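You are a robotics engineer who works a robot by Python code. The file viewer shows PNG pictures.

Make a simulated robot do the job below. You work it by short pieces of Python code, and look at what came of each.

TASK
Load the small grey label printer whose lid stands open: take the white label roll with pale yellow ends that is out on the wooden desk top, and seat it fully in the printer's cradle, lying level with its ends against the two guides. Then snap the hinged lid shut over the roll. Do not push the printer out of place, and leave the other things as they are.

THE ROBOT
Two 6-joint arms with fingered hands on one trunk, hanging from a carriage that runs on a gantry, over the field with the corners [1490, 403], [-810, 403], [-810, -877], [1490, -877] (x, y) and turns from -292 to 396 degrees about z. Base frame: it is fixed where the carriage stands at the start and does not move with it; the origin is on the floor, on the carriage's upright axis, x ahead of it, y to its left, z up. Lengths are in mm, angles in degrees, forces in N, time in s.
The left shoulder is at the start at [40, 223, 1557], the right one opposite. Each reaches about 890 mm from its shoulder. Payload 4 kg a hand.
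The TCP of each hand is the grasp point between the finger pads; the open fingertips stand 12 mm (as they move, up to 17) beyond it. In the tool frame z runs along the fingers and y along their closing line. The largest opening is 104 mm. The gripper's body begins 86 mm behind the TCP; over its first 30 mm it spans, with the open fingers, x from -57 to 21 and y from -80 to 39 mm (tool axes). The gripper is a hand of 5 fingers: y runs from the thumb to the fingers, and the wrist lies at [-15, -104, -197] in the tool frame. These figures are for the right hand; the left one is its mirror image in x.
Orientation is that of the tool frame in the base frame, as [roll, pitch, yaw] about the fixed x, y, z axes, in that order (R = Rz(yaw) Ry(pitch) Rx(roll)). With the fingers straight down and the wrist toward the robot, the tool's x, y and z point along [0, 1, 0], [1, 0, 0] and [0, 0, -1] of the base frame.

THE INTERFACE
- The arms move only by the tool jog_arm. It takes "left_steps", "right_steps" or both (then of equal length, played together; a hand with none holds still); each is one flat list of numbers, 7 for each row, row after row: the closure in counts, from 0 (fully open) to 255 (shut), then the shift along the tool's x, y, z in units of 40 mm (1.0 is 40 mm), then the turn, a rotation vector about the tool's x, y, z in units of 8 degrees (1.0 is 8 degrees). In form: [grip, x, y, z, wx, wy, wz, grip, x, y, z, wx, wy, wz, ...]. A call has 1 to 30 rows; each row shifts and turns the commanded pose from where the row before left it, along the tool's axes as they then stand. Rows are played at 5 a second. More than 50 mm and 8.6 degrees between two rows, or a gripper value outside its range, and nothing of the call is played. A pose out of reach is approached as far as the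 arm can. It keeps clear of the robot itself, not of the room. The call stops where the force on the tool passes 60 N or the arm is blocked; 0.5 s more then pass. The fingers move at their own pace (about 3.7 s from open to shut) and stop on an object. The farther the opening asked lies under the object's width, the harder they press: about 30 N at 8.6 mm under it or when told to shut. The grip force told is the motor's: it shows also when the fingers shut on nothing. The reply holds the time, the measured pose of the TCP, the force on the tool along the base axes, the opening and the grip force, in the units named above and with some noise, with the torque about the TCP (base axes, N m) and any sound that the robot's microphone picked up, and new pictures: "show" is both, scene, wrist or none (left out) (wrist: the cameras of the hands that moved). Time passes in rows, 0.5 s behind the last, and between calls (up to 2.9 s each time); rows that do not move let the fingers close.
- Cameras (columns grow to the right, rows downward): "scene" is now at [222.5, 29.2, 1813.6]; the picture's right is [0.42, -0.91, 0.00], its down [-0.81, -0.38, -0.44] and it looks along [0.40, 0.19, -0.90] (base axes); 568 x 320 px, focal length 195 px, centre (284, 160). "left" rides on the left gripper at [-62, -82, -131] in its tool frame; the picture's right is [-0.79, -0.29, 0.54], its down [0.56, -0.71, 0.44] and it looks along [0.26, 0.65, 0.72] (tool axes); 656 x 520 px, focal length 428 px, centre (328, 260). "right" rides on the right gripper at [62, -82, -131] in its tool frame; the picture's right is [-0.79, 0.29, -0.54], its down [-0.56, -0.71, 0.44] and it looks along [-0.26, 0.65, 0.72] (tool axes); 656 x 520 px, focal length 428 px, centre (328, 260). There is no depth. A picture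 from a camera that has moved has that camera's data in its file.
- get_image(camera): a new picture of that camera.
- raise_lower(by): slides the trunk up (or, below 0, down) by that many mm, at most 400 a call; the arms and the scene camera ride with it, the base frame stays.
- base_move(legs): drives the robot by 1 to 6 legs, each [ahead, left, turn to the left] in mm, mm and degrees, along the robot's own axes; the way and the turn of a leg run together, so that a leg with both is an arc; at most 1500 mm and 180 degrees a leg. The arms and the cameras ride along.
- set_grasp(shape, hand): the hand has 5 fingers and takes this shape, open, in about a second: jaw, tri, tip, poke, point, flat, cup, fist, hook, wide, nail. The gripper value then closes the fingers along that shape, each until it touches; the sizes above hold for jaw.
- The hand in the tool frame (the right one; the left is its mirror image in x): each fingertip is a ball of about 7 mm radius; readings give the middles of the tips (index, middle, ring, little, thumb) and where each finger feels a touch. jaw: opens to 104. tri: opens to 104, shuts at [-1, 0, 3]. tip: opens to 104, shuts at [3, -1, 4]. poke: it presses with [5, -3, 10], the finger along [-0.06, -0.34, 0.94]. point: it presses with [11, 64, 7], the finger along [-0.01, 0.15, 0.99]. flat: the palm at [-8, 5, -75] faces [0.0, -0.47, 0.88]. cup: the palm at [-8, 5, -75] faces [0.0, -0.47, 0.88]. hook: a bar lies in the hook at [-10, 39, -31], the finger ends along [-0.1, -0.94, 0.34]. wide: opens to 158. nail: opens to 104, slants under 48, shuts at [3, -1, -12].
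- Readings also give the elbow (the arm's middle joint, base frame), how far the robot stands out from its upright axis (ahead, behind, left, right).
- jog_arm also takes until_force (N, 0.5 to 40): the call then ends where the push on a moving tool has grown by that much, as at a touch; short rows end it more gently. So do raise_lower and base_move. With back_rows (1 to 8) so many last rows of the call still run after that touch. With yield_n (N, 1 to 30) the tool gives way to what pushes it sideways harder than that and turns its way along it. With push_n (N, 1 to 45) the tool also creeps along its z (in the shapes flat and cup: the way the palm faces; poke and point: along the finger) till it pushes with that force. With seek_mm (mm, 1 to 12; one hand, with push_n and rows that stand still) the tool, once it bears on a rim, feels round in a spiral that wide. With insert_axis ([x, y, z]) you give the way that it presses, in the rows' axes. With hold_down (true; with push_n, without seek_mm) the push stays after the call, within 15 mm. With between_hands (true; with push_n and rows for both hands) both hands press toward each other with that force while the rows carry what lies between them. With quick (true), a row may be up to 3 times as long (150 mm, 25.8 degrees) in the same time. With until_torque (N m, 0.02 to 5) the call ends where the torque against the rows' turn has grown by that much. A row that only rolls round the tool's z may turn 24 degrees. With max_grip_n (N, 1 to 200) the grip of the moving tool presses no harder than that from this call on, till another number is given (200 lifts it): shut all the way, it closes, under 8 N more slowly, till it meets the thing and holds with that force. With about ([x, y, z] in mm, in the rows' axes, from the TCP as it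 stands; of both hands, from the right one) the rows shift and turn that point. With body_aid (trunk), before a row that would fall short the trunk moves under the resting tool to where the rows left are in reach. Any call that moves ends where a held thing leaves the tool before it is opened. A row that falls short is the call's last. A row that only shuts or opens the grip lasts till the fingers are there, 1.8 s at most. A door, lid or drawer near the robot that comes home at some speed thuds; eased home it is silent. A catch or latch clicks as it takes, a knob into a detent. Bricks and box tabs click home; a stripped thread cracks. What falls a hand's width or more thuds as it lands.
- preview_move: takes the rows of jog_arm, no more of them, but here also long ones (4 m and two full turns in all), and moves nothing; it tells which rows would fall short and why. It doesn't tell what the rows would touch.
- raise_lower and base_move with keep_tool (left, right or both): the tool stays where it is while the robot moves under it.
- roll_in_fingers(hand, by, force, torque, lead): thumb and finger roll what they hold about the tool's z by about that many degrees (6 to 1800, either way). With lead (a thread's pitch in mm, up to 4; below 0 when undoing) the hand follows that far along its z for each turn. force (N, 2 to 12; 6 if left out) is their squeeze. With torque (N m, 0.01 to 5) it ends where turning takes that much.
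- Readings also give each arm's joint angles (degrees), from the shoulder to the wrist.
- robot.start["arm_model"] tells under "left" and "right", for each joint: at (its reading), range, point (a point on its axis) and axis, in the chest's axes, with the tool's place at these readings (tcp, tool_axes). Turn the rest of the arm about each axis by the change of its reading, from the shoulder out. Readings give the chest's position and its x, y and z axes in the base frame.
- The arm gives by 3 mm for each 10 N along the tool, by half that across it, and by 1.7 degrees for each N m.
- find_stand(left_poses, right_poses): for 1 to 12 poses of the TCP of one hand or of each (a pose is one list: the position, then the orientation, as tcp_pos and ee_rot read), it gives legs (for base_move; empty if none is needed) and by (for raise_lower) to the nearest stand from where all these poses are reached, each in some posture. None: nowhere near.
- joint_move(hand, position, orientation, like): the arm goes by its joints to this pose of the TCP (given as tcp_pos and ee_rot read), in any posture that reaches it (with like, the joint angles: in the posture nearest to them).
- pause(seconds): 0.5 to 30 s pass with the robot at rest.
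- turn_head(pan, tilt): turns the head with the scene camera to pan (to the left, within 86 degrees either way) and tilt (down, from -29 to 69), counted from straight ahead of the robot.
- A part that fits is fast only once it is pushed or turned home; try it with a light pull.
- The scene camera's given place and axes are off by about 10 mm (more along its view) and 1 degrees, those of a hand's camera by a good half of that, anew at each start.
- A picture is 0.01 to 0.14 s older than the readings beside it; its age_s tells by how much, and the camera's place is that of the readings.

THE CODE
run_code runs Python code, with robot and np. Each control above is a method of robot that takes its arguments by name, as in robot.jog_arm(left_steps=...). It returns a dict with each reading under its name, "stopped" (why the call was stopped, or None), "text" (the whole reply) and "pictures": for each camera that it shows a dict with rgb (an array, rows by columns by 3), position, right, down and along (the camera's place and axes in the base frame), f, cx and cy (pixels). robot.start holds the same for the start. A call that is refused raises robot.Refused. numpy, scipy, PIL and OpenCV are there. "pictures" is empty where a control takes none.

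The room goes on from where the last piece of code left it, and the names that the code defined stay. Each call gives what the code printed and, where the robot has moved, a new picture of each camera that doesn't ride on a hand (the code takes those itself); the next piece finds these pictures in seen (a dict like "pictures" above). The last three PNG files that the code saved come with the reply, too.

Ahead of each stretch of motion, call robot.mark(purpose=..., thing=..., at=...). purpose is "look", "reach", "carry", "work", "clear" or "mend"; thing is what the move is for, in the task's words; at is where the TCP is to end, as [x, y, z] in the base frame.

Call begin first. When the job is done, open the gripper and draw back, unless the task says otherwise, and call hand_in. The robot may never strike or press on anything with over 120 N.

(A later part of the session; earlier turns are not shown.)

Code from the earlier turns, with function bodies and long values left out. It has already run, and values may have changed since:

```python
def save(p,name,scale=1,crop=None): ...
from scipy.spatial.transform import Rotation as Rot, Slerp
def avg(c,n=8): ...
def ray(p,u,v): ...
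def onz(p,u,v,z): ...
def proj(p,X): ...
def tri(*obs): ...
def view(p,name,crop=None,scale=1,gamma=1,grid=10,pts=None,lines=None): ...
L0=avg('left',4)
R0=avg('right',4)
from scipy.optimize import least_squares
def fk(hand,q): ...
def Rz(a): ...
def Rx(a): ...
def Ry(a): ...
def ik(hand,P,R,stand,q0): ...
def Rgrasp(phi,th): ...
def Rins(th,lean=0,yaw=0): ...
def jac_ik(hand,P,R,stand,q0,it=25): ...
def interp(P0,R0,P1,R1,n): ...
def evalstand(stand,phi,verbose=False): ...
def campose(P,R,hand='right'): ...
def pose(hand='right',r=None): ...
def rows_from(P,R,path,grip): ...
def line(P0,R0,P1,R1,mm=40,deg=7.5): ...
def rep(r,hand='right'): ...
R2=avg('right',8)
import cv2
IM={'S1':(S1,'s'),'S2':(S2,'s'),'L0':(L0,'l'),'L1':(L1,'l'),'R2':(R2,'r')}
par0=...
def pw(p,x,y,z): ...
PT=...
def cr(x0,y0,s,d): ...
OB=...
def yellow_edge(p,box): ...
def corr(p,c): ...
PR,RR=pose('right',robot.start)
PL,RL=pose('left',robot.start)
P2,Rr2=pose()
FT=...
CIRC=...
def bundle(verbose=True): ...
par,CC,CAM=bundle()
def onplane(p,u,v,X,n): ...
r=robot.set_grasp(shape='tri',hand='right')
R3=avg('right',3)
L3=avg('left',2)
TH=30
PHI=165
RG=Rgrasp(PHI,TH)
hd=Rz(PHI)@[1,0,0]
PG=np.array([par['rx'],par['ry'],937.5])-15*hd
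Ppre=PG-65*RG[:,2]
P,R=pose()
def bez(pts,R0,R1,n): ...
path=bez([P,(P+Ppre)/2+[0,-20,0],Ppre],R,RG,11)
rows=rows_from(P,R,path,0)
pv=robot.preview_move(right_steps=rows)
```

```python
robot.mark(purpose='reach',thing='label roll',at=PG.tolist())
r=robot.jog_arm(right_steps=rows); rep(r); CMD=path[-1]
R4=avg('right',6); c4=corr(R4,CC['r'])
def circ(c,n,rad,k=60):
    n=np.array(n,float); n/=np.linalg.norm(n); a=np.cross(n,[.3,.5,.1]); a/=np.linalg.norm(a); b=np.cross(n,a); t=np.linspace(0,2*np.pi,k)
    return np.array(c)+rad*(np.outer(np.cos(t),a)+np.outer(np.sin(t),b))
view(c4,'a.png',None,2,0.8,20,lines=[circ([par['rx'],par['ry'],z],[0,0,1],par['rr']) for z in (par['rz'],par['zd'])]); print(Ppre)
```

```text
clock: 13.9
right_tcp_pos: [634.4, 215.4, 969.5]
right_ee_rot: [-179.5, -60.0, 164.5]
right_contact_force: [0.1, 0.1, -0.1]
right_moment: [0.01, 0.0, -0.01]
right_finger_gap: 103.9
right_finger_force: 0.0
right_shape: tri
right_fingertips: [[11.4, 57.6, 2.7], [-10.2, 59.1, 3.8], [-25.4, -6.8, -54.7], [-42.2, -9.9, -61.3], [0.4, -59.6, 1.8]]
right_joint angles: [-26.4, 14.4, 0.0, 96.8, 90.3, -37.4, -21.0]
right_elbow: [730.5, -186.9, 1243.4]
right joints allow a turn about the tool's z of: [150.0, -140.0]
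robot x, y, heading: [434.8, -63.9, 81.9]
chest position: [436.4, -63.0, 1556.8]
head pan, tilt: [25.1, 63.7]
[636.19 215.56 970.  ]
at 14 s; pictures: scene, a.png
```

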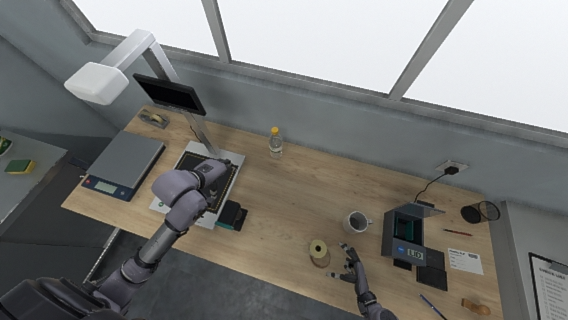

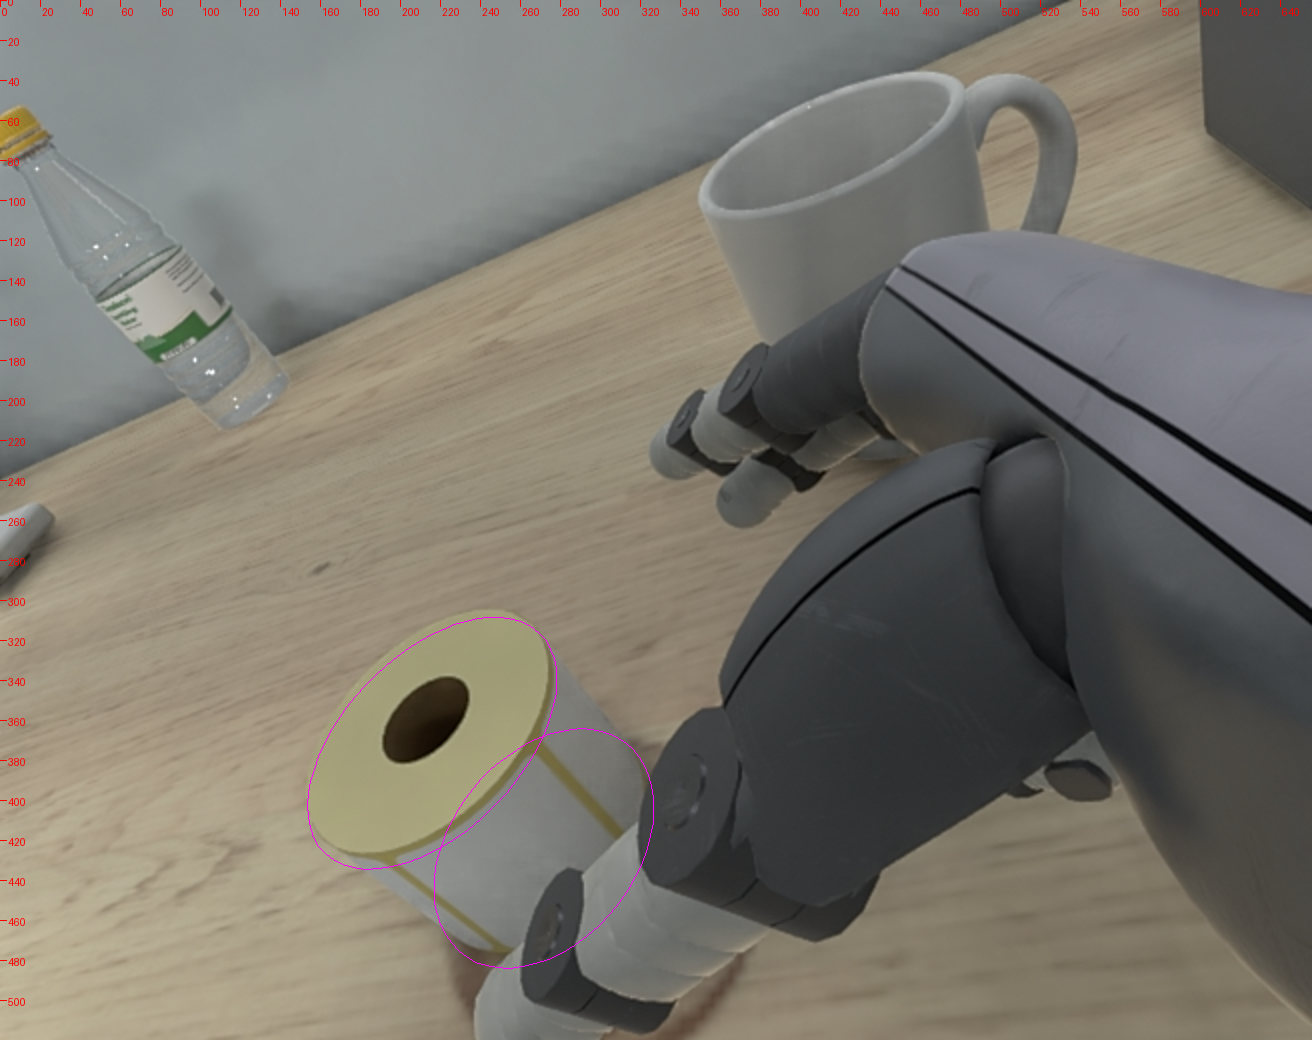

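```python
IM['R4']=(R4,'r')
OB['R4']=dict(roll=(213.2,359.5),nbB=(602.5,65.5))
a=np.array(R4['rgb']); yb=(a[...,1]-a[...,2]); 
m=((yb>28)&(a[...,1]>a[...,0]-5)&(a[...,1]>110)).astype(np.uint8); m[:280]=0; m[:,300:]=0
cn=max(cv2.findContours(m,cv2.RETR_EXTERNAL,cv2.CHAIN_APPROX_NONE)[0],key=len)[:,0]+.5
e=cv2.fitEllipse(cn.astype(np.float32)); print(e)
cc=cn.mean(0); cn2=cn+.5*(cn-cc)/np.linalg.norm(cn-cc,axis=1)[:,None]
CIRC=CIRC[:3]+[('R4','rz',[tuple(q) for q in cn2[::25]]),('R4','zd',[(236,474),(243,476.7),(249,477.5)])]
par,CC,CAM=bundle()
view(CAM['R4'],'a.png',(140,290,350,500),5,0.8,10,lines=[circ([par['rx'],par['ry'],z],[0,0,1],par['rr']) for z in (par['rz'],par['zd'])])
```

```text
((216.72262573242188, 360.7483215332031), (81.72473907470703, 134.61387634277344), 51.739463806152344)
L1 ncK [-1.47 -1.79]
L1 nfB [-0.01 -1.38]
L1 ncB [ 0.32 -1.93]
R4 roll [ 0.39 -1.65]
{'X0': '890.2±1.4', 'Y0': '474.6±1.7', 'yaw': '0.1±0.2', 'w': '61.2±0.3', 'Lc': '119.1±0.7', 'Lf': '185.2±0.9', 'zr': '990.1±1.4', 'zk': '999.8±1.5', 'zb': '908.2±1.5', 't': '6.6±0.4', 'gi': '29.9±0.6', 'gt': '4.0±1.0', 'gy0': '20.2±0.8', 'gy1': '96.4±0.8', 'zg': '966.8±1.6', 'ly': '-4.1±0.8', 'lz': '1111.7±1.2', 'dx0': '-5.0±0.4', 'dx1': '50.8±0.5', 'dy0': '143.2±0.7', 'dy1': '165.5±0.8', 'bx': '-31.5±0.9', 'by': '154.5±1.0', 'bz': '1003.8±1.9', 'rx': '565.8±0.9', 'ry': '235.1±1.0', 'rz': '954.6±0.9', 'rr': '33.2±0.2', 'zd': '899.8±1.1'}
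{'s': array([ 1.61,  2.66, -1.41,  0.44,  0.19, -0.39]), 'l': array([ 5.83,  4.65,  0.78,  0.39,  0.03, -0.23]), 'r': array([ 2.7 ,  5.38, -1.17,  0.41, -0.21,  0.3 ])}
at 14 s; pictures: a.png
```

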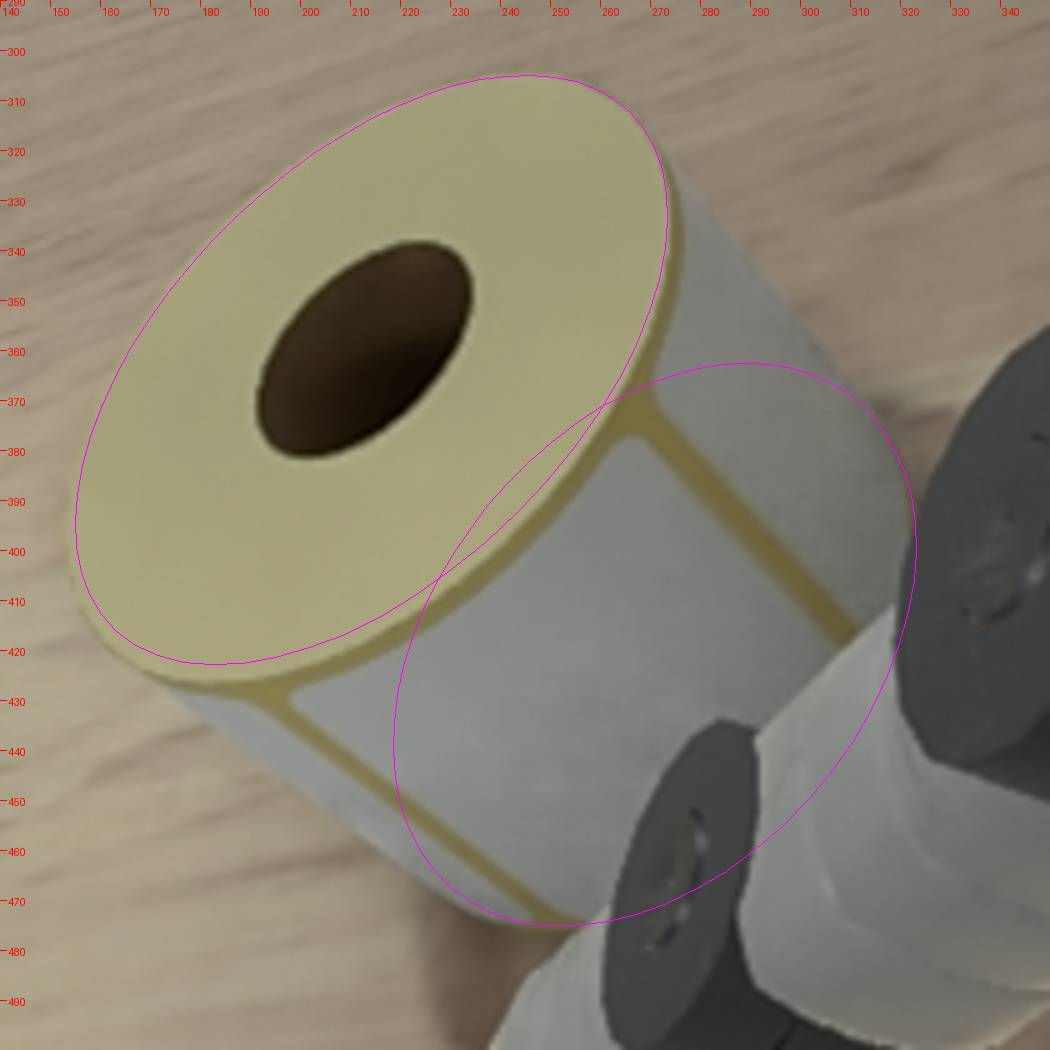

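```python
CIRC[3]=('R4','rz',[(140+u/5,290+v/5) for u,v in [(68,525),(88,620),(150,671),(220,680),(330,652),(450,571),(603,415),(661,290),(672,210),(650,130),(590,84),(520,72),(420,91),(300,159),(180,274),(99,400)]])
par,CC,CAM=bundle()
view(CAM['R4'],'a.png',(140,290,350,500),5,0.8,10,lines=[circ([par['rx'],par['ry'],z],[0,0,1],par['rr']) for z in (par['rz'],par['zd'])])
```

```text
L1 ncK [-1.53 -1.82]
L1 ncB [ 0.47 -1.49]
{'X0': '890.5±1.4', 'Y0': '473.6±1.6', 'yaw': '-0.1±0.2', 'w': '61.2±0.3', 'Lc': '119.2±0.7', 'Lf': '185.4±0.9', 'zr': '989.8±1.4', 'zk': '1000.2±1.5', 'zb': '907.2±1.5', 't': '6.6±0.4', 'gi': '29.9±0.6', 'gt': '4.0±1.0', 'gy0': '20.3±0.8', 'gy1': '96.5±0.7', 'zg': '966.6±1.6', 'ly': '-3.7±0.8', 'lz': '1111.7±1.2', 'dx0': '-5.1±0.4', 'dx1': '50.8±0.5', 'dy0': '143.3±0.7', 'dy1': '165.7±0.8', 'bx': '-31.6±0.9', 'by': '154.7±1.0', 'bz': '1004.3±1.9', 'rx': '565.7±0.8', 'ry': '233.8±0.9', 'rz': '954.2±0.9', 'rr': '34.0±0.2', 'zd': '900.5±1.1'}
{'s': array([ 1.74,  2.41, -1.98,  0.4 ,  0.19, -0.33]), 'l': array([ 4.95,  4.78, -1.99,  0.37,  0.27, -0.25]), 'r': array([ 2.65,  4.31, -2.01,  0.05, -0.16,  0.32])}
at 14 s; pictures: a.png
```

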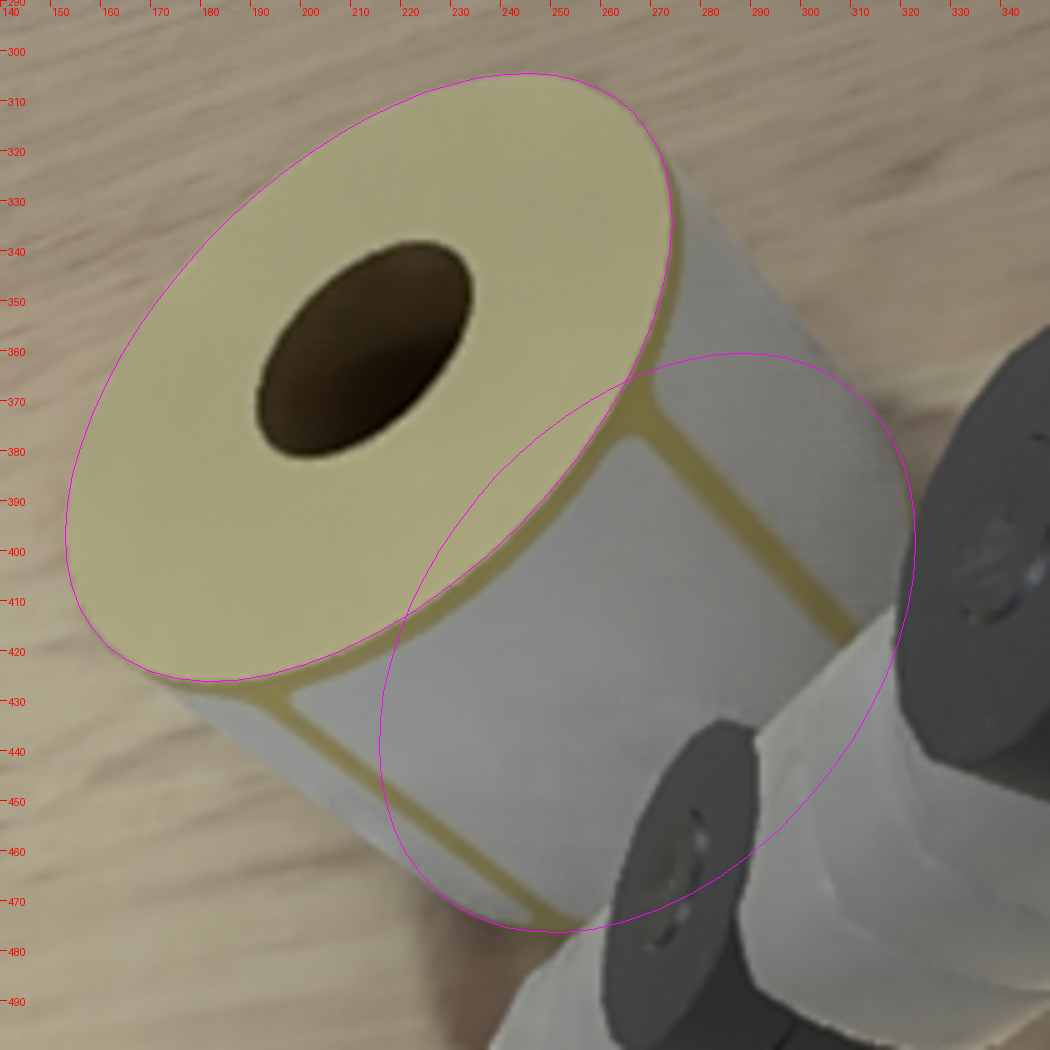

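```python
PG=np.array([par['rx'],par['ry'],938.])-14.5*hd
P,R=pose()
path=line(P,R,PG,RG,mm=14)
robot.mark(purpose='reach',thing='label roll',at=PG.tolist())
r=robot.jog_arm(right_steps=rows_from(P,R,path,np.linspace(10,45,len(path))),until_force=5); rep(r); print(PG)
R5=avg('right',4); c=corr(R5,CC['r'])
view(c,'a.png',None,2,0.8,20,lines=[circ([par['rx'],par['ry'],z],[0,0,1],par['rr']) for z in (par['rz'],par['zd'])])
```

```text
clock: 17.0
right_tcp_pos: [581.1, 229.4, 937.6]
right_ee_rot: [179.6, -60.3, 165.4]
right_contact_force: [-0.1, -0.6, -0.9]
right_moment: [0.0, 0.0, -0.02]
right_finger_gap: 85.9
right_finger_force: 0.0
right_shape: tri
right_fingertips: [[9.8, 50.5, 4.6], [-9.7, 48.8, 3.7], [-25.4, -6.8, -54.7], [-42.2, -9.9, -61.3], [0.3, -49.2, 2.9]]
right_joint angles: [-22.4, 5.3, 0.0, 89.3, 86.3, -38.6, -27.5]
right_elbow: [678.3, -162.1, 1232.4]
right joints allow a turn about the tool's z of: [190.0, -80.0]
robot x, y, heading: [434.9, -63.9, 81.9]
chest position: [436.5, -62.9, 1556.8]
head pan, tilt: [25.1, 63.7]
[579.7  230.04 938.  ]
at 17 s; pictures: scene, a.png
```

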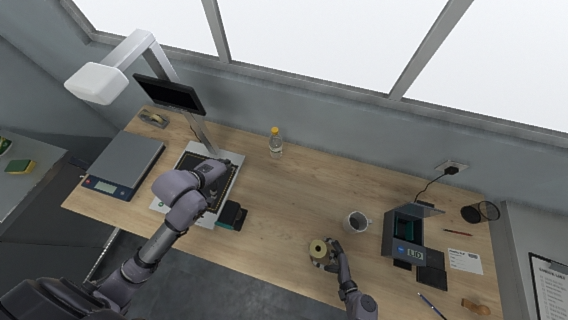

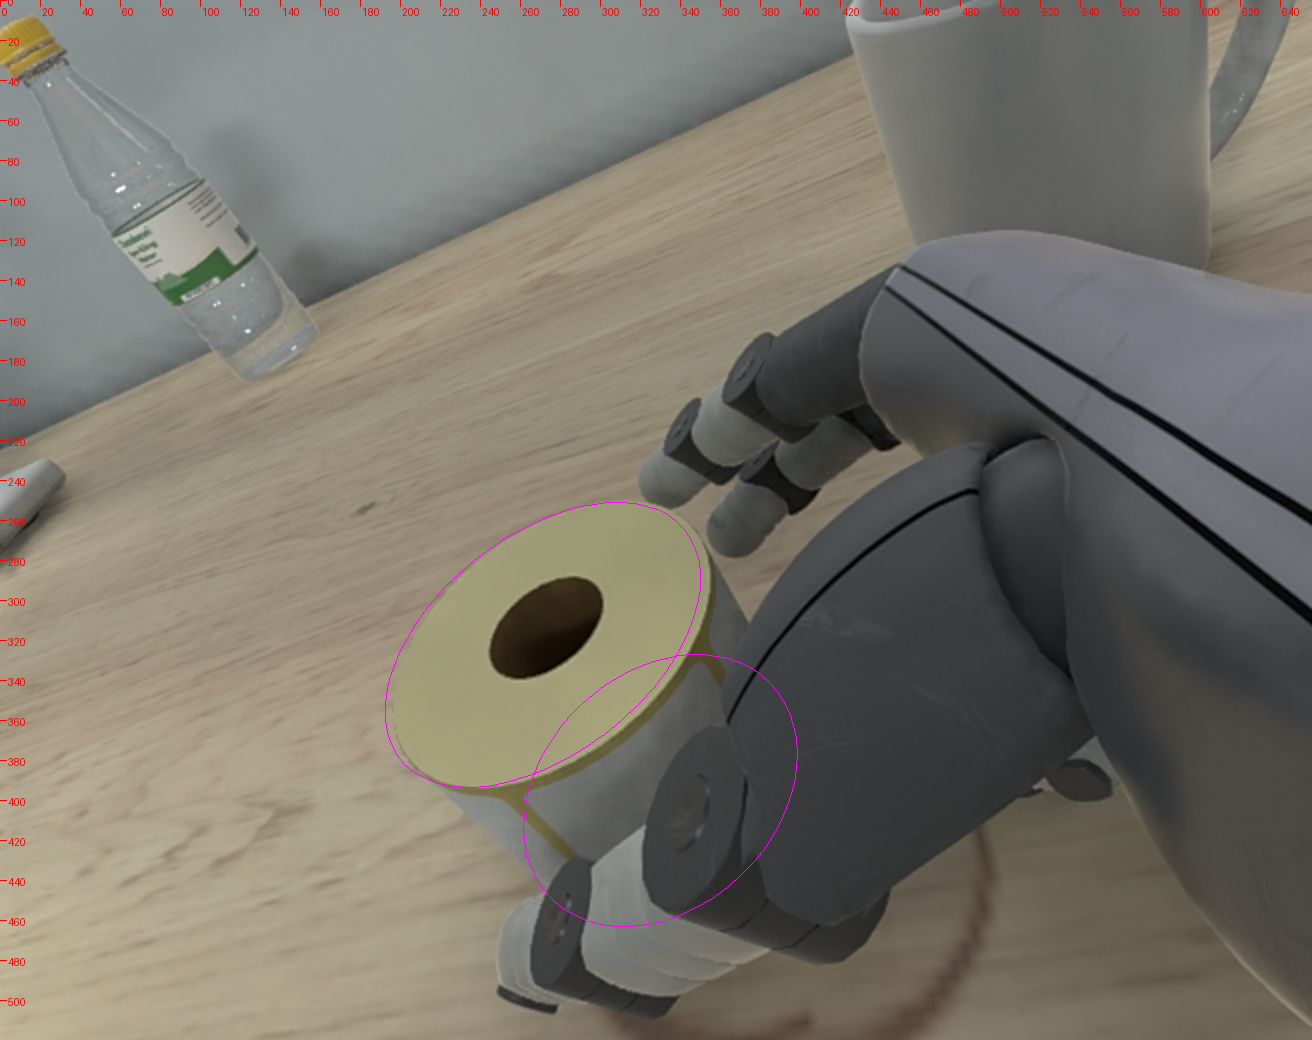

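```python
r5=r
r=robot.jog_arm(right_steps=[255,0,0,0,0,0,0]*2,max_grip_n=14); rep(r)
R6=avg('right',4); c=corr(R6,CC['r']); r6=r
P,R=pose()
view(c,'a.png',(150,130,520,520),3,0.8,20,lines=[circ([par['rx'],par['ry'],z],[0,0,1],par['rr']) for z in (par['rz'],par['zd'])],pts=P+np.array(r['right_fingertips'])@R.T)
```

```text
clock: 19.1
right_tcp_pos: [581.2, 229.4, 937.7]
right_ee_rot: [179.8, -60.3, 165.2]
right_contact_force: [0.8, 0.5, -0.2]
right_mean force: [-0.02, -0.13, 0.2]
right_moment: [-0.04, 0.0, 0.01]
right_finger_gap: 56.3
right_finger_force: 14.0
right_shape: tri
right_fingertips: [[9.5, 38.2, 4.5], [-10.2, 33.8, 4.4], [-27.3, -6.8, -63.2], [-42.6, -9.3, -67.4], [0.0, -36.0, 3.0]]
right_touch: [[9.2, 34.1, 4.5], [-8.3, 29.8, 6.0], -, -, [1.2, -31.3, 4.6]]
right_joint angles: [-22.4, 5.3, 0.0, 89.4, 86.2, -38.6, -27.2]
right_elbow: [678.3, -162.1, 1232.4]
right joints allow a turn about the tool's z of: [190.0, -80.0]
robot x, y, heading: [434.8, -63.9, 81.9]
chest position: [436.5, -62.9, 1556.7]
head pan, tilt: [25.1, 63.7]
at 19 s; pictures: scene, a.png
```

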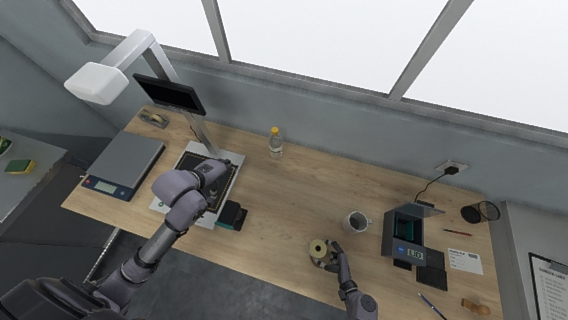

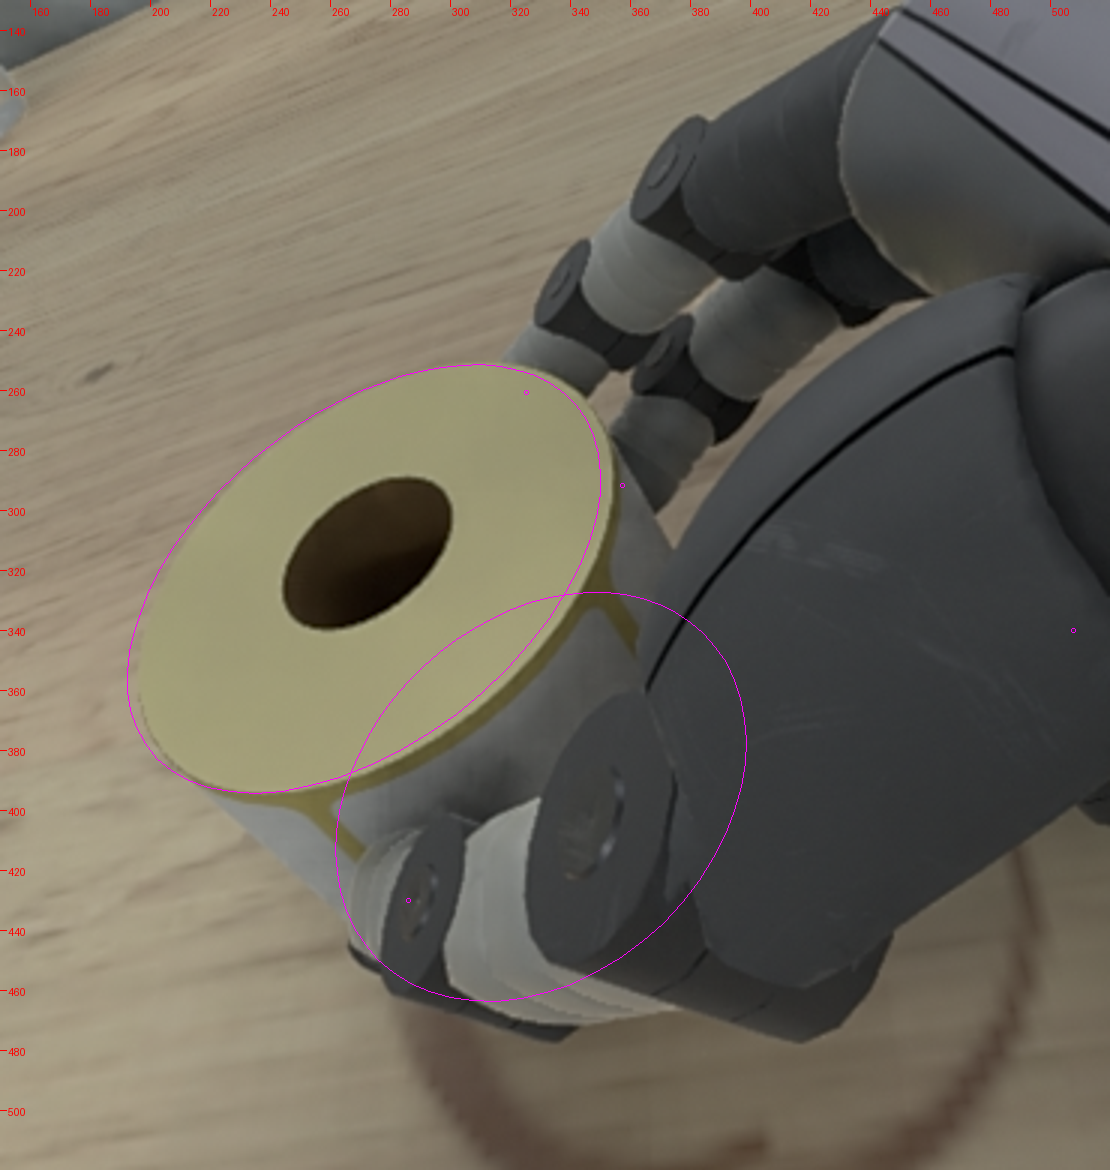

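```python
def toolcam(p,P,R):
    q=dict(p); q['position']=R.T@(p['position']-P)
    for k in ['right','down','along']: q[k]=R.T@p[k]
    return q
def avgp(c='right',n=6):
    rs=[robot.get_image(camera=c) for i in range(n)]
    return rs
rr_=robot.get_image(camera='right'); print([k for k in rr_])
P6,Rr6=pose()
for pp,rx in ((R0,robot.start),(R5,r5),(R6,r6)):
    t=toolcam(pp,*pose('right',rx)); print(t['position'],t['right'].round(4)*100,t['along']*100)
TC=toolcam(corr(R6,CC['r']),P6,Rr6)
for n,uv,xs in [('iDIP',(337,227.3),[17,19]),('iPIP',(370.7,185.3),[18,20]),('iPIPout',(382,168),[18,20]),('mDIP',(370,248),[-3,-1]),('tIP',(290,429.3),[8,12,16]),('tMCP',(348,404.3),[10,15,20])]:
    for x in xs:
        X=onplane(TC,*uv,[x,0,0],[1,0,0]); print(n,X,((X-TC['position'])@TC['along']).round())
T3=toolcam(corr(R4,CC['r']),np.array([634.4, 215.4, 969.5]),Rot.from_euler('xyz',[-179.5, -60.0, 164.5],degrees=True).as_matrix())
for n,uv,xs in [('iDIP',(341.5,208),[18,20]),('iPIP',(371,189),[18,20]),('tIP',(274,463),[8,12,16]),('tMCP',(341,395),[10,15,20])]:
    for x in xs: print('open',n,onplane(T3,*uv,[x,0,0],[1,0,0]))
S3=avg('scene',10); view(S3,'a.png',(300,230,370,300),14,0.6,5)
```

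```text
['stopped', 'text', 'taken', 'pictures']
[  63.2  -82.3 -130.8] [-78.9   28.79 -54.28] [-25.8   64.65  71.8 ]
[  61.9   -81.35 -132.64] [-78.66  28.94 -54.55] [-25.95  64.67  71.72]
[  61.88  -81.22 -132.59] [-78.66  28.98 -54.53] [-25.91  64.65  71.74]
iDIP [ 17.    40.56 -14.07] 177.0
iDIP [ 19.    34.43 -19.92] 169.0
iPIP [ 18.    49.   -35.08] 168.0
iPIP [ 20.    42.29 -40.02] 159.0
iPIPout [ 18.    56.02 -39.79] 169.0
iPIPout [ 20.    48.97 -44.5 ] 160.0
mDIP [-3.   48.03 -8.71] 191.0
mDIP [ -1.    43.66 -12.81] 185.0
tIP [  8.   -42.92 -18.25] 123.0
tIP [ 12.   -46.28 -27.5 ] 113.0
tIP [ 16.   -49.63 -36.75] 103.0
tMCP [ 10.   -42.84 -49.91] 100.0
tMCP [ 15.   -47.22 -58.65] 89.0
tMCP [ 20.   -51.6  -67.39] 79.0
open iDIP [ 18.    54.61 -10.55]
open iDIP [ 20.    47.58 -16.68]
open iPIP [ 18.    45.65 -34.94]
open iPIP [ 20.    39.07 -39.84]
open tIP [  8.   -51.55 -13.33]
open tIP [ 12.   -54.21 -22.89]
open tIP [ 16.   -56.87 -32.44]
open tMCP [ 10.   -38.91 -43.39]
open tMCP [ 15.   -43.71 -52.68]
open tMCP [ 20.   -48.51 -61.97]
at 19 s; pictures: a.png
```

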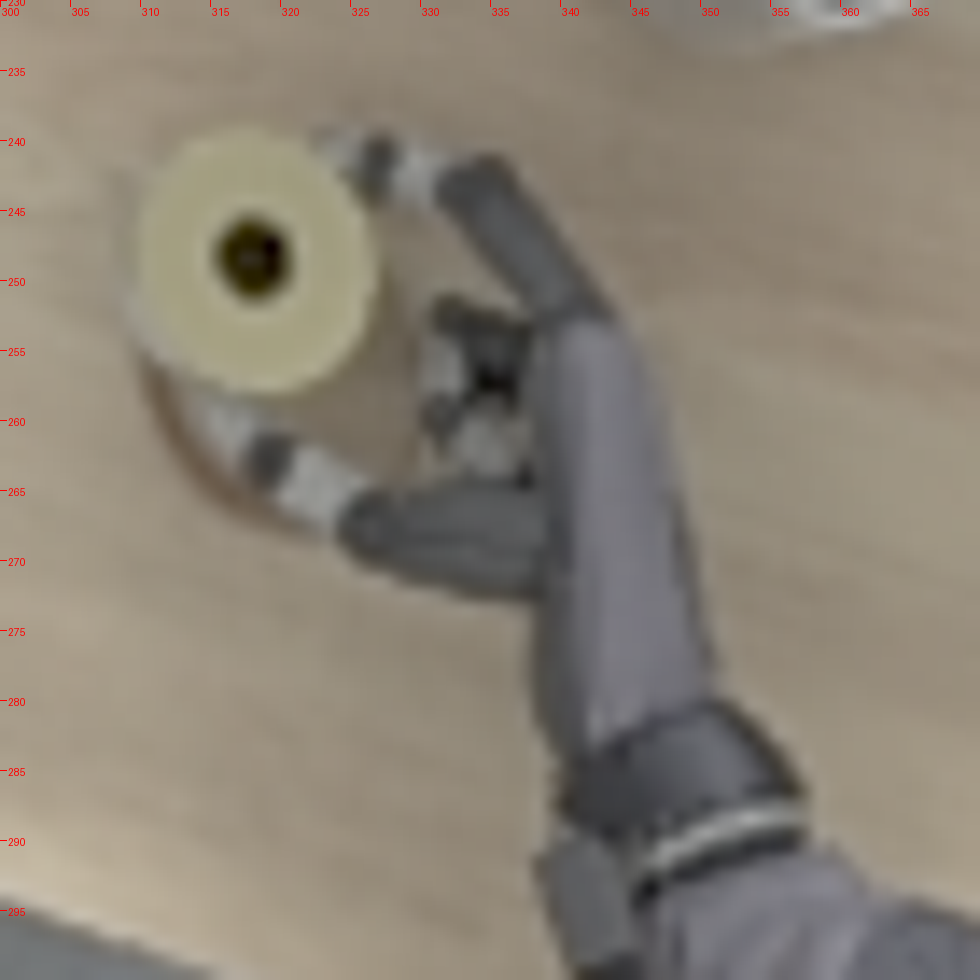

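```python
cS=corr(S3,CC['s'])
# roll in hand from R6
pts6=[(150+u/3,130+v/3) for u,v in [(138,690),(160,758),(210,786),(260,792),(340,780),(450,725),(540,640),(598,545),(613,470),(595,410),(550,372),(485,362),(400,378),(300,427),(210,505),(155,600)]]
c6=corr(R6,CC['r'])
s=least_squares(lambda x:[np.linalg.norm(onz(c6,*uv,x[2])[:2]-x[:2])-34 for uv in pts6],[566,234,954]); print(s.x,s.fun)
top=s.x; Ct=Rr6.T@(top-[0,0,26.85]-P6); At=Rr6.T@[0,0,1]; print('roll centre in tool',Ct,At*100)
for tch in r6['right_touch']:
    if isinstance(tch,list):
        d=np.array(tch)-Ct; print(d@At,np.linalg.norm(d-(d@At)*At))
off=np.array([318.2,248.5])-proj(cS,top); print(off)
prof={}
for n,(u,v),x in [('iDIP',(382,135),10),('iPIP',(497,155),10),('iMCP',(612,320),10),('ttip',(205,440),0),('tIP',(250,490),1),('tMCP',(350,555),3),('tmeta',(450,595),5),('tbase',(530,600),5)]:
    X=onplane(cS,300+u/14-off[0],230+v/14-off[1],P6+Rr6[:,0]*x,Rr6[:,0]); t=Rr6.T@(X-P6); d=X-top
    prof[n]=(d@Rr6[:,1],-d@hd); print(n,t,np.round(prof[n],1))
for lam in [0,5,10,15,20]:
    c_,s_=np.cos(np.radians(lam)),np.sin(np.radians(lam))
    print(lam,{n:(round(y*c_-h*s_),round(h*c_+y*s_)) for n,(y,h) in prof.items()})
```

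```text
[567.34 233.37 954.51] [-0.26  0.54  0.22  0.    0.03 -0.09 -0.41 -0.18  0.08  0.2   0.38 -0.03
 -0.33 -0.05  0.39 -0.54]
roll centre in tool [-1.58  0.23 17.49] [ 86.86   0.17 -49.55]
15.856149603089708 34.35698563784882
-0.09552211053084912 32.42517141190142
8.744444355550808 33.04261240276367
[-0.33 -0.05]
iDIP [10.   50.16 -8.34] [49.9 16.7]
iPIP [ 10.    60.11 -40.75] [59.8 44.8]
iMCP [ 10.    34.46 -87.42] [34.2 85.4]
ttip [  0.   -46.88   2.69] [-47.2  12.1]
tIP [  1.   -51.8  -15.43] [-52.1  27.3]
tMCP [  3.   -52.23 -48.29] [-52.5  54.9]
tmeta [  5.   -47.37 -76.72] [-47.7  78.6]
tbase [  5.   -37.87 -95.42] [-38.1  94.8]
0 {'iDIP': (50, 17), 'iPIP': (60, 45), 'iMCP': (34, 85), 'ttip': (-47, 12), 'tIP': (-52, 27), 'tMCP': (-53, 55), 'tmeta': (-48, 79), 'tbase': (-38, 95)}
5 {'iDIP': (48, 21), 'iPIP': (56, 50), 'iMCP': (27, 88), 'ttip': (-48, 8), 'tIP': (-54, 23), 'tMCP': (-57, 50), 'tmeta': (-54, 74), 'tbase': (-46, 91)}
10 {'iDIP': (46, 25), 'iPIP': (51, 55), 'iMCP': (19, 90), 'ttip': (-49, 4), 'tIP': (-56, 18), 'tMCP': (-61, 45), 'tmeta': (-61, 69), 'tbase': (-54, 87)}
15 {'iDIP': (44, 29), 'iPIP': (46, 59), 'iMCP': (11, 91), 'ttip': (-49, -1), 'tIP': (-57, 13), 'tMCP': (-65, 39), 'tmeta': (-66, 64), 'tbase': (-61, 82)}
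20 {'iDIP': (41, 33), 'iPIP': (41, 63), 'iMCP': (3, 92), 'ttip': (-48, -5), 'tIP': (-58, 8), 'tMCP': (-68, 34), 'tmeta': (-72, 58), 'tbase': (-68, 76)}
at 19 s; pictures: none, as the robot has not moved
```

```python
RI=Rins(29.7,13,-0.1); print(RI@At)
P,R=pose(); C0=P+R@Ct
C1=np.array([890.5,408,1052])
n=16
cp=bez([C0,C0+[0,0,130],[800,300,1130],C1],R,R,n)
rv=Rot.from_matrix(RI@R.T).as_rotvec(); print(np.degrees(np.linalg.norm(rv)))
w=np.array([0,.5]+[1]*12+[.6,.2]); ss=np.cumsum(w)/w.sum()
path=[]
for (c,_),s_ in zip(cp,ss):
    Rk=Rot.from_rotvec(rv*s_).as_matrix()@R; path.append((c-Rk@Ct,Rk))
rows=rows_from(P,R,path,255); a=np.array(rows).reshape(-1,7)
print(np.linalg.norm(a[:,1:4],axis=1)*40,np.linalg.norm(a[:,4:],axis=1)*8); print(np.array([c for c,_ in cp]).round())
print(robot.preview_move(right_steps=rows)['text'])
```

```text
[-1.  0.  0.]
89.99164051654787
[23.84 24.13 24.74 25.18 25.87 26.64 27.38 28.01 28.47 28.77 28.91 28.95
 28.93 28.96 29.44 29.9 ] [0.   3.38 6.77 6.77 6.77 6.77 6.77 6.77 6.77 6.77 6.77 6.77 6.77 6.77
 4.06 1.35]
[[ 570.  234.  951.]
 [ 578.  236.  974.]
 [ 589.  240.  994.]
 [ 605.  245. 1013.]
 [ 624.  252. 1030.]
 [ 646.  260. 1045.]
 [ 670.  270. 1057.]
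 [ 695.  280. 1068.]
 [ 721.  292. 1076.]
 [ 748.  305. 1081.]
 [ 775.  320. 1084.]
 [ 802.  335. 1084.]
 [ 827.  352. 1081.]
 [ 851.  369. 1074.]
 [ 872.  388. 1065.]
 [ 890.  408. 1052.]]
every row is in reach
right fingertips at the last pose, as now bent (base frame): [[874.0, 444.0, 1069.0], [890.0, 438.0, 1078.0], [872.0, 383.0, 1133.0], [883.0, 378.0, 1143.0], [881.0, 371.0, 1058.0]]
at 19 s; pictures: scene
```

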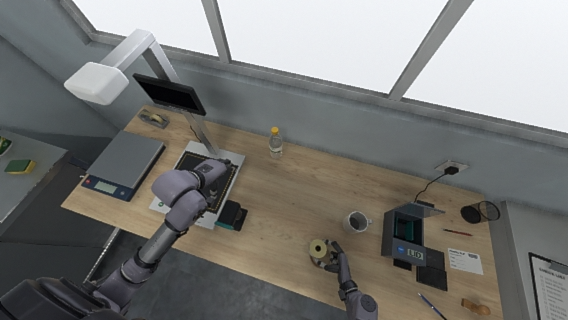

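```python
robot.mark(purpose='carry',thing='label roll',at=(np.array([890.5,415,960])-RI@Ct).tolist())
r=robot.jog_arm(right_steps=rows); rep(r); r7=r
R7=avg('right',6); c=corr(R7,CC['r']); P,R=pose(); print(P+R@Ct,R@At*100)
def wire(p):
    w,t=p['w'],p['t']; L=[]
    L.append([pw(p,-w,-p['Lc'],p['zr']),pw(p,-w,0,p['zr']),pw(p,w,0,p['zr']),pw(p,w,-p['Lc'],p['zr'])])
    L.append([pw(p,-w+t,-p['Lc'],p['zr']),pw(p,-w+t,-t,p['zr']),pw(p,w-t,-t,p['zr']),pw(p,w-t,-p['Lc'],p['zr'])])
    L.append([pw(p,x,y,p['zk']) for x,y in [(-w,-p['Lc']),(w,-p['Lc']),(w,-p['Lf']),(-w,-p['Lf']),(-w,-p['Lc'])]])
    for s in (-1,1):
        L.append([pw(p,s*x,-y,p['zg']) for x,y in [(p['gi'],p['gy0']),(p['gi']+p['gt'],p['gy0']),(p['gi']+p['gt'],p['gy1']),(p['gi'],p['gy1']),(p['gi'],p['gy0'])]])
    L.append([PT['ln'](p),PT['lf'](p)])
    L.append([PT[k](p) for k in ['d00','d10','d11','d01','d00']])
    return L
def rollwire(P,R): return [circ(P+R@(Ct+s*26.85*At),R@At,34) for s in (1,-1)]
view(c,'a.png',None,2,0.7,20,lines=wire(par)+rollwire(P,R))
view(c,'b.png',None,2,0.6,20)
```

```text
clock: 22.8
right_tcp_pos: [878.9, 403.8, 1065.2]
right_ee_rot: [164.9, 29.1, 172.5]
right_contact_force: [1.2, -0.3, -0.4]
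right_moment: [-0.01, -0.01, -0.01]
right_finger_gap: 56.2
right_finger_force: 14.6
right_shape: tri
right_fingertips: [[9.5, 38.2, 4.5], [-10.2, 33.8, 4.4], [-26.1, -3.8, -65.5], [-42.8, -7.1, -71.1], [1.4, -35.4, 3.0]]
right_touch: [[8.0, 34.3, 3.8], [-9.1, 29.2, 5.9], -, -, [2.7, -30.3, 4.8]]
right_joint angles: [-1.0, 4.8, 0.0, 91.6, -23.4, -38.2, -1.1]
right_elbow: [694.6, -34.6, 1212.3]
right joints allow a turn about the tool's z of: [160.0, -170.0]
robot x, y, heading: [434.9, -63.9, 81.9]
chest position: [436.3, -63.1, 1556.8]
head pan, tilt: [25.1, 63.7]
[ 889.    407.29 1051.26] [-100.      0.32   -0.41]
at 23 s; pictures: scene, a.png, b.png
```

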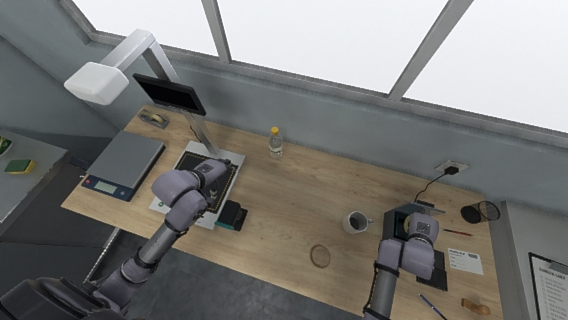

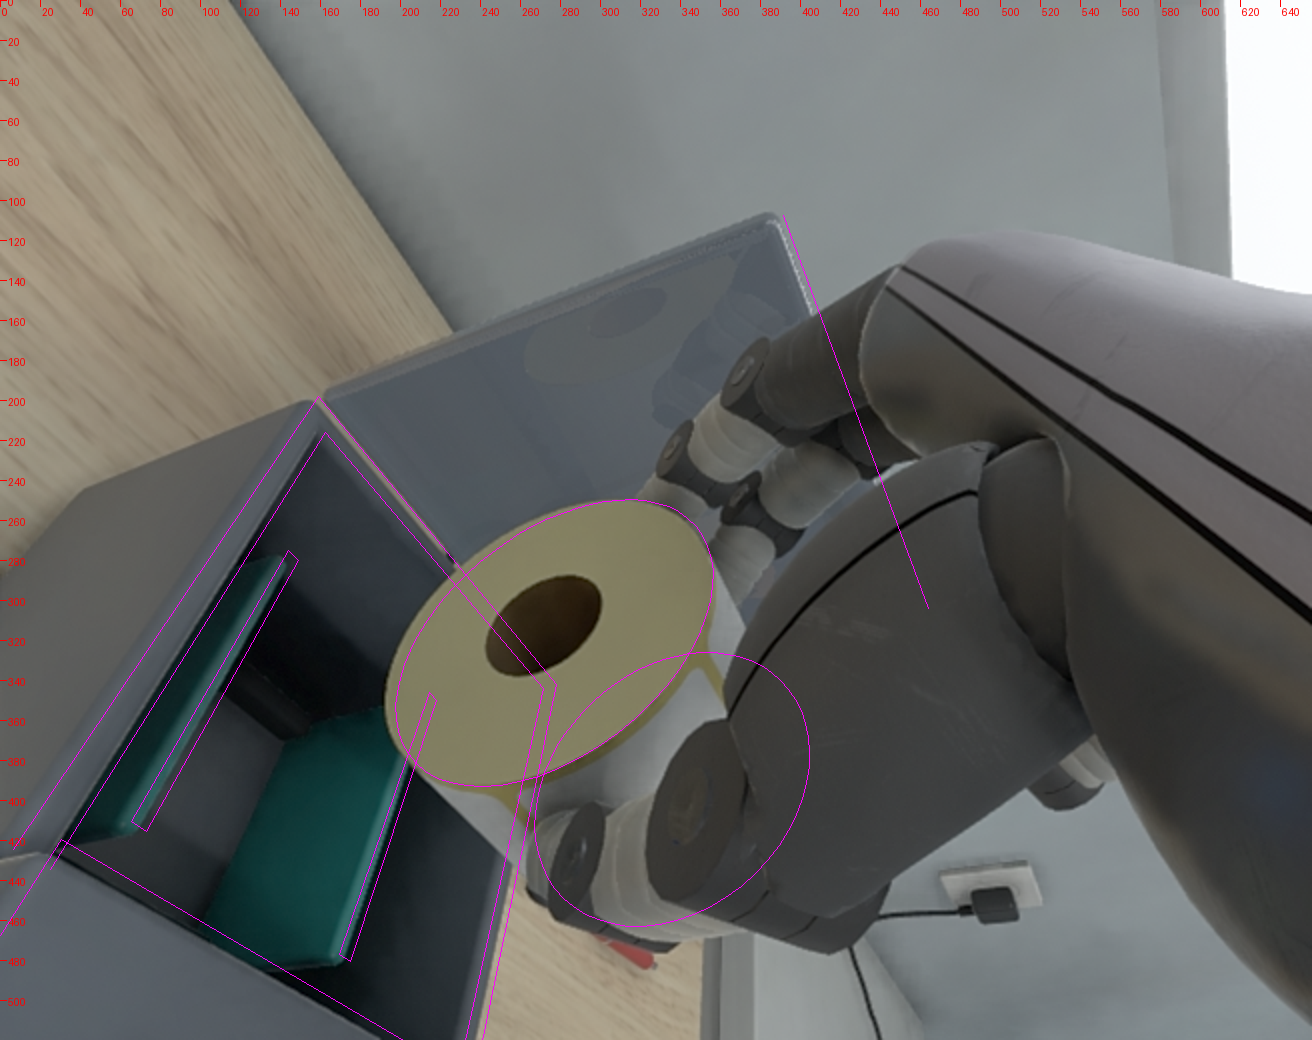

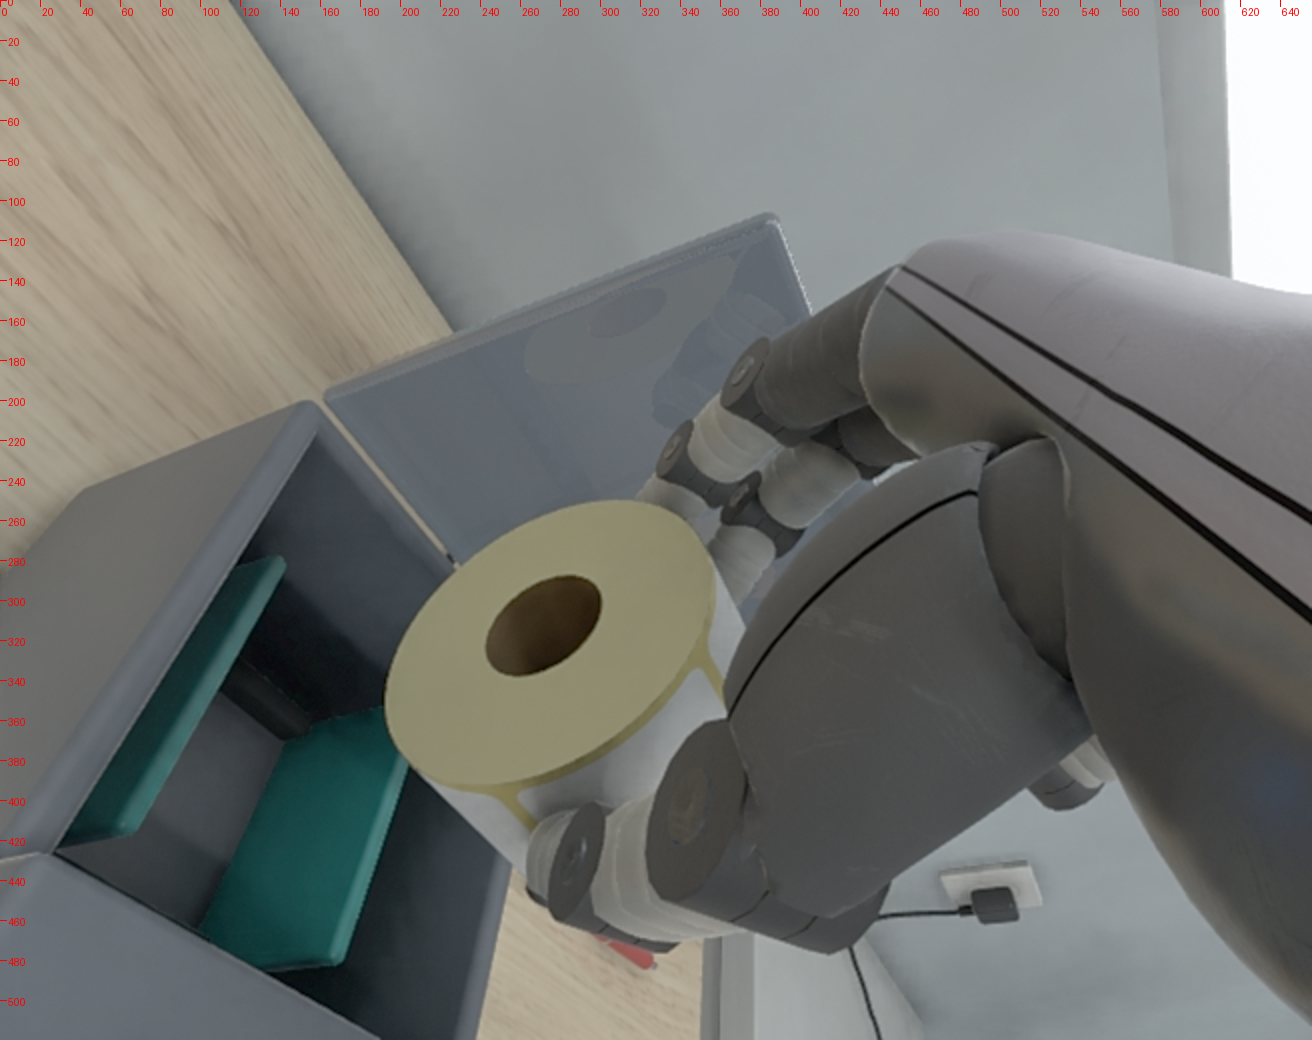

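```python
view(R7,'a.png',(0,180,270,500),4,0.55,10)
view(R7,'b.png',(180,235,390,445),6,0.8,10)
view(R6,'c.png',(180,235,390,445),6,0.8,10)
```

```text
at 23 s; pictures: a.png, b.png, c.png
```

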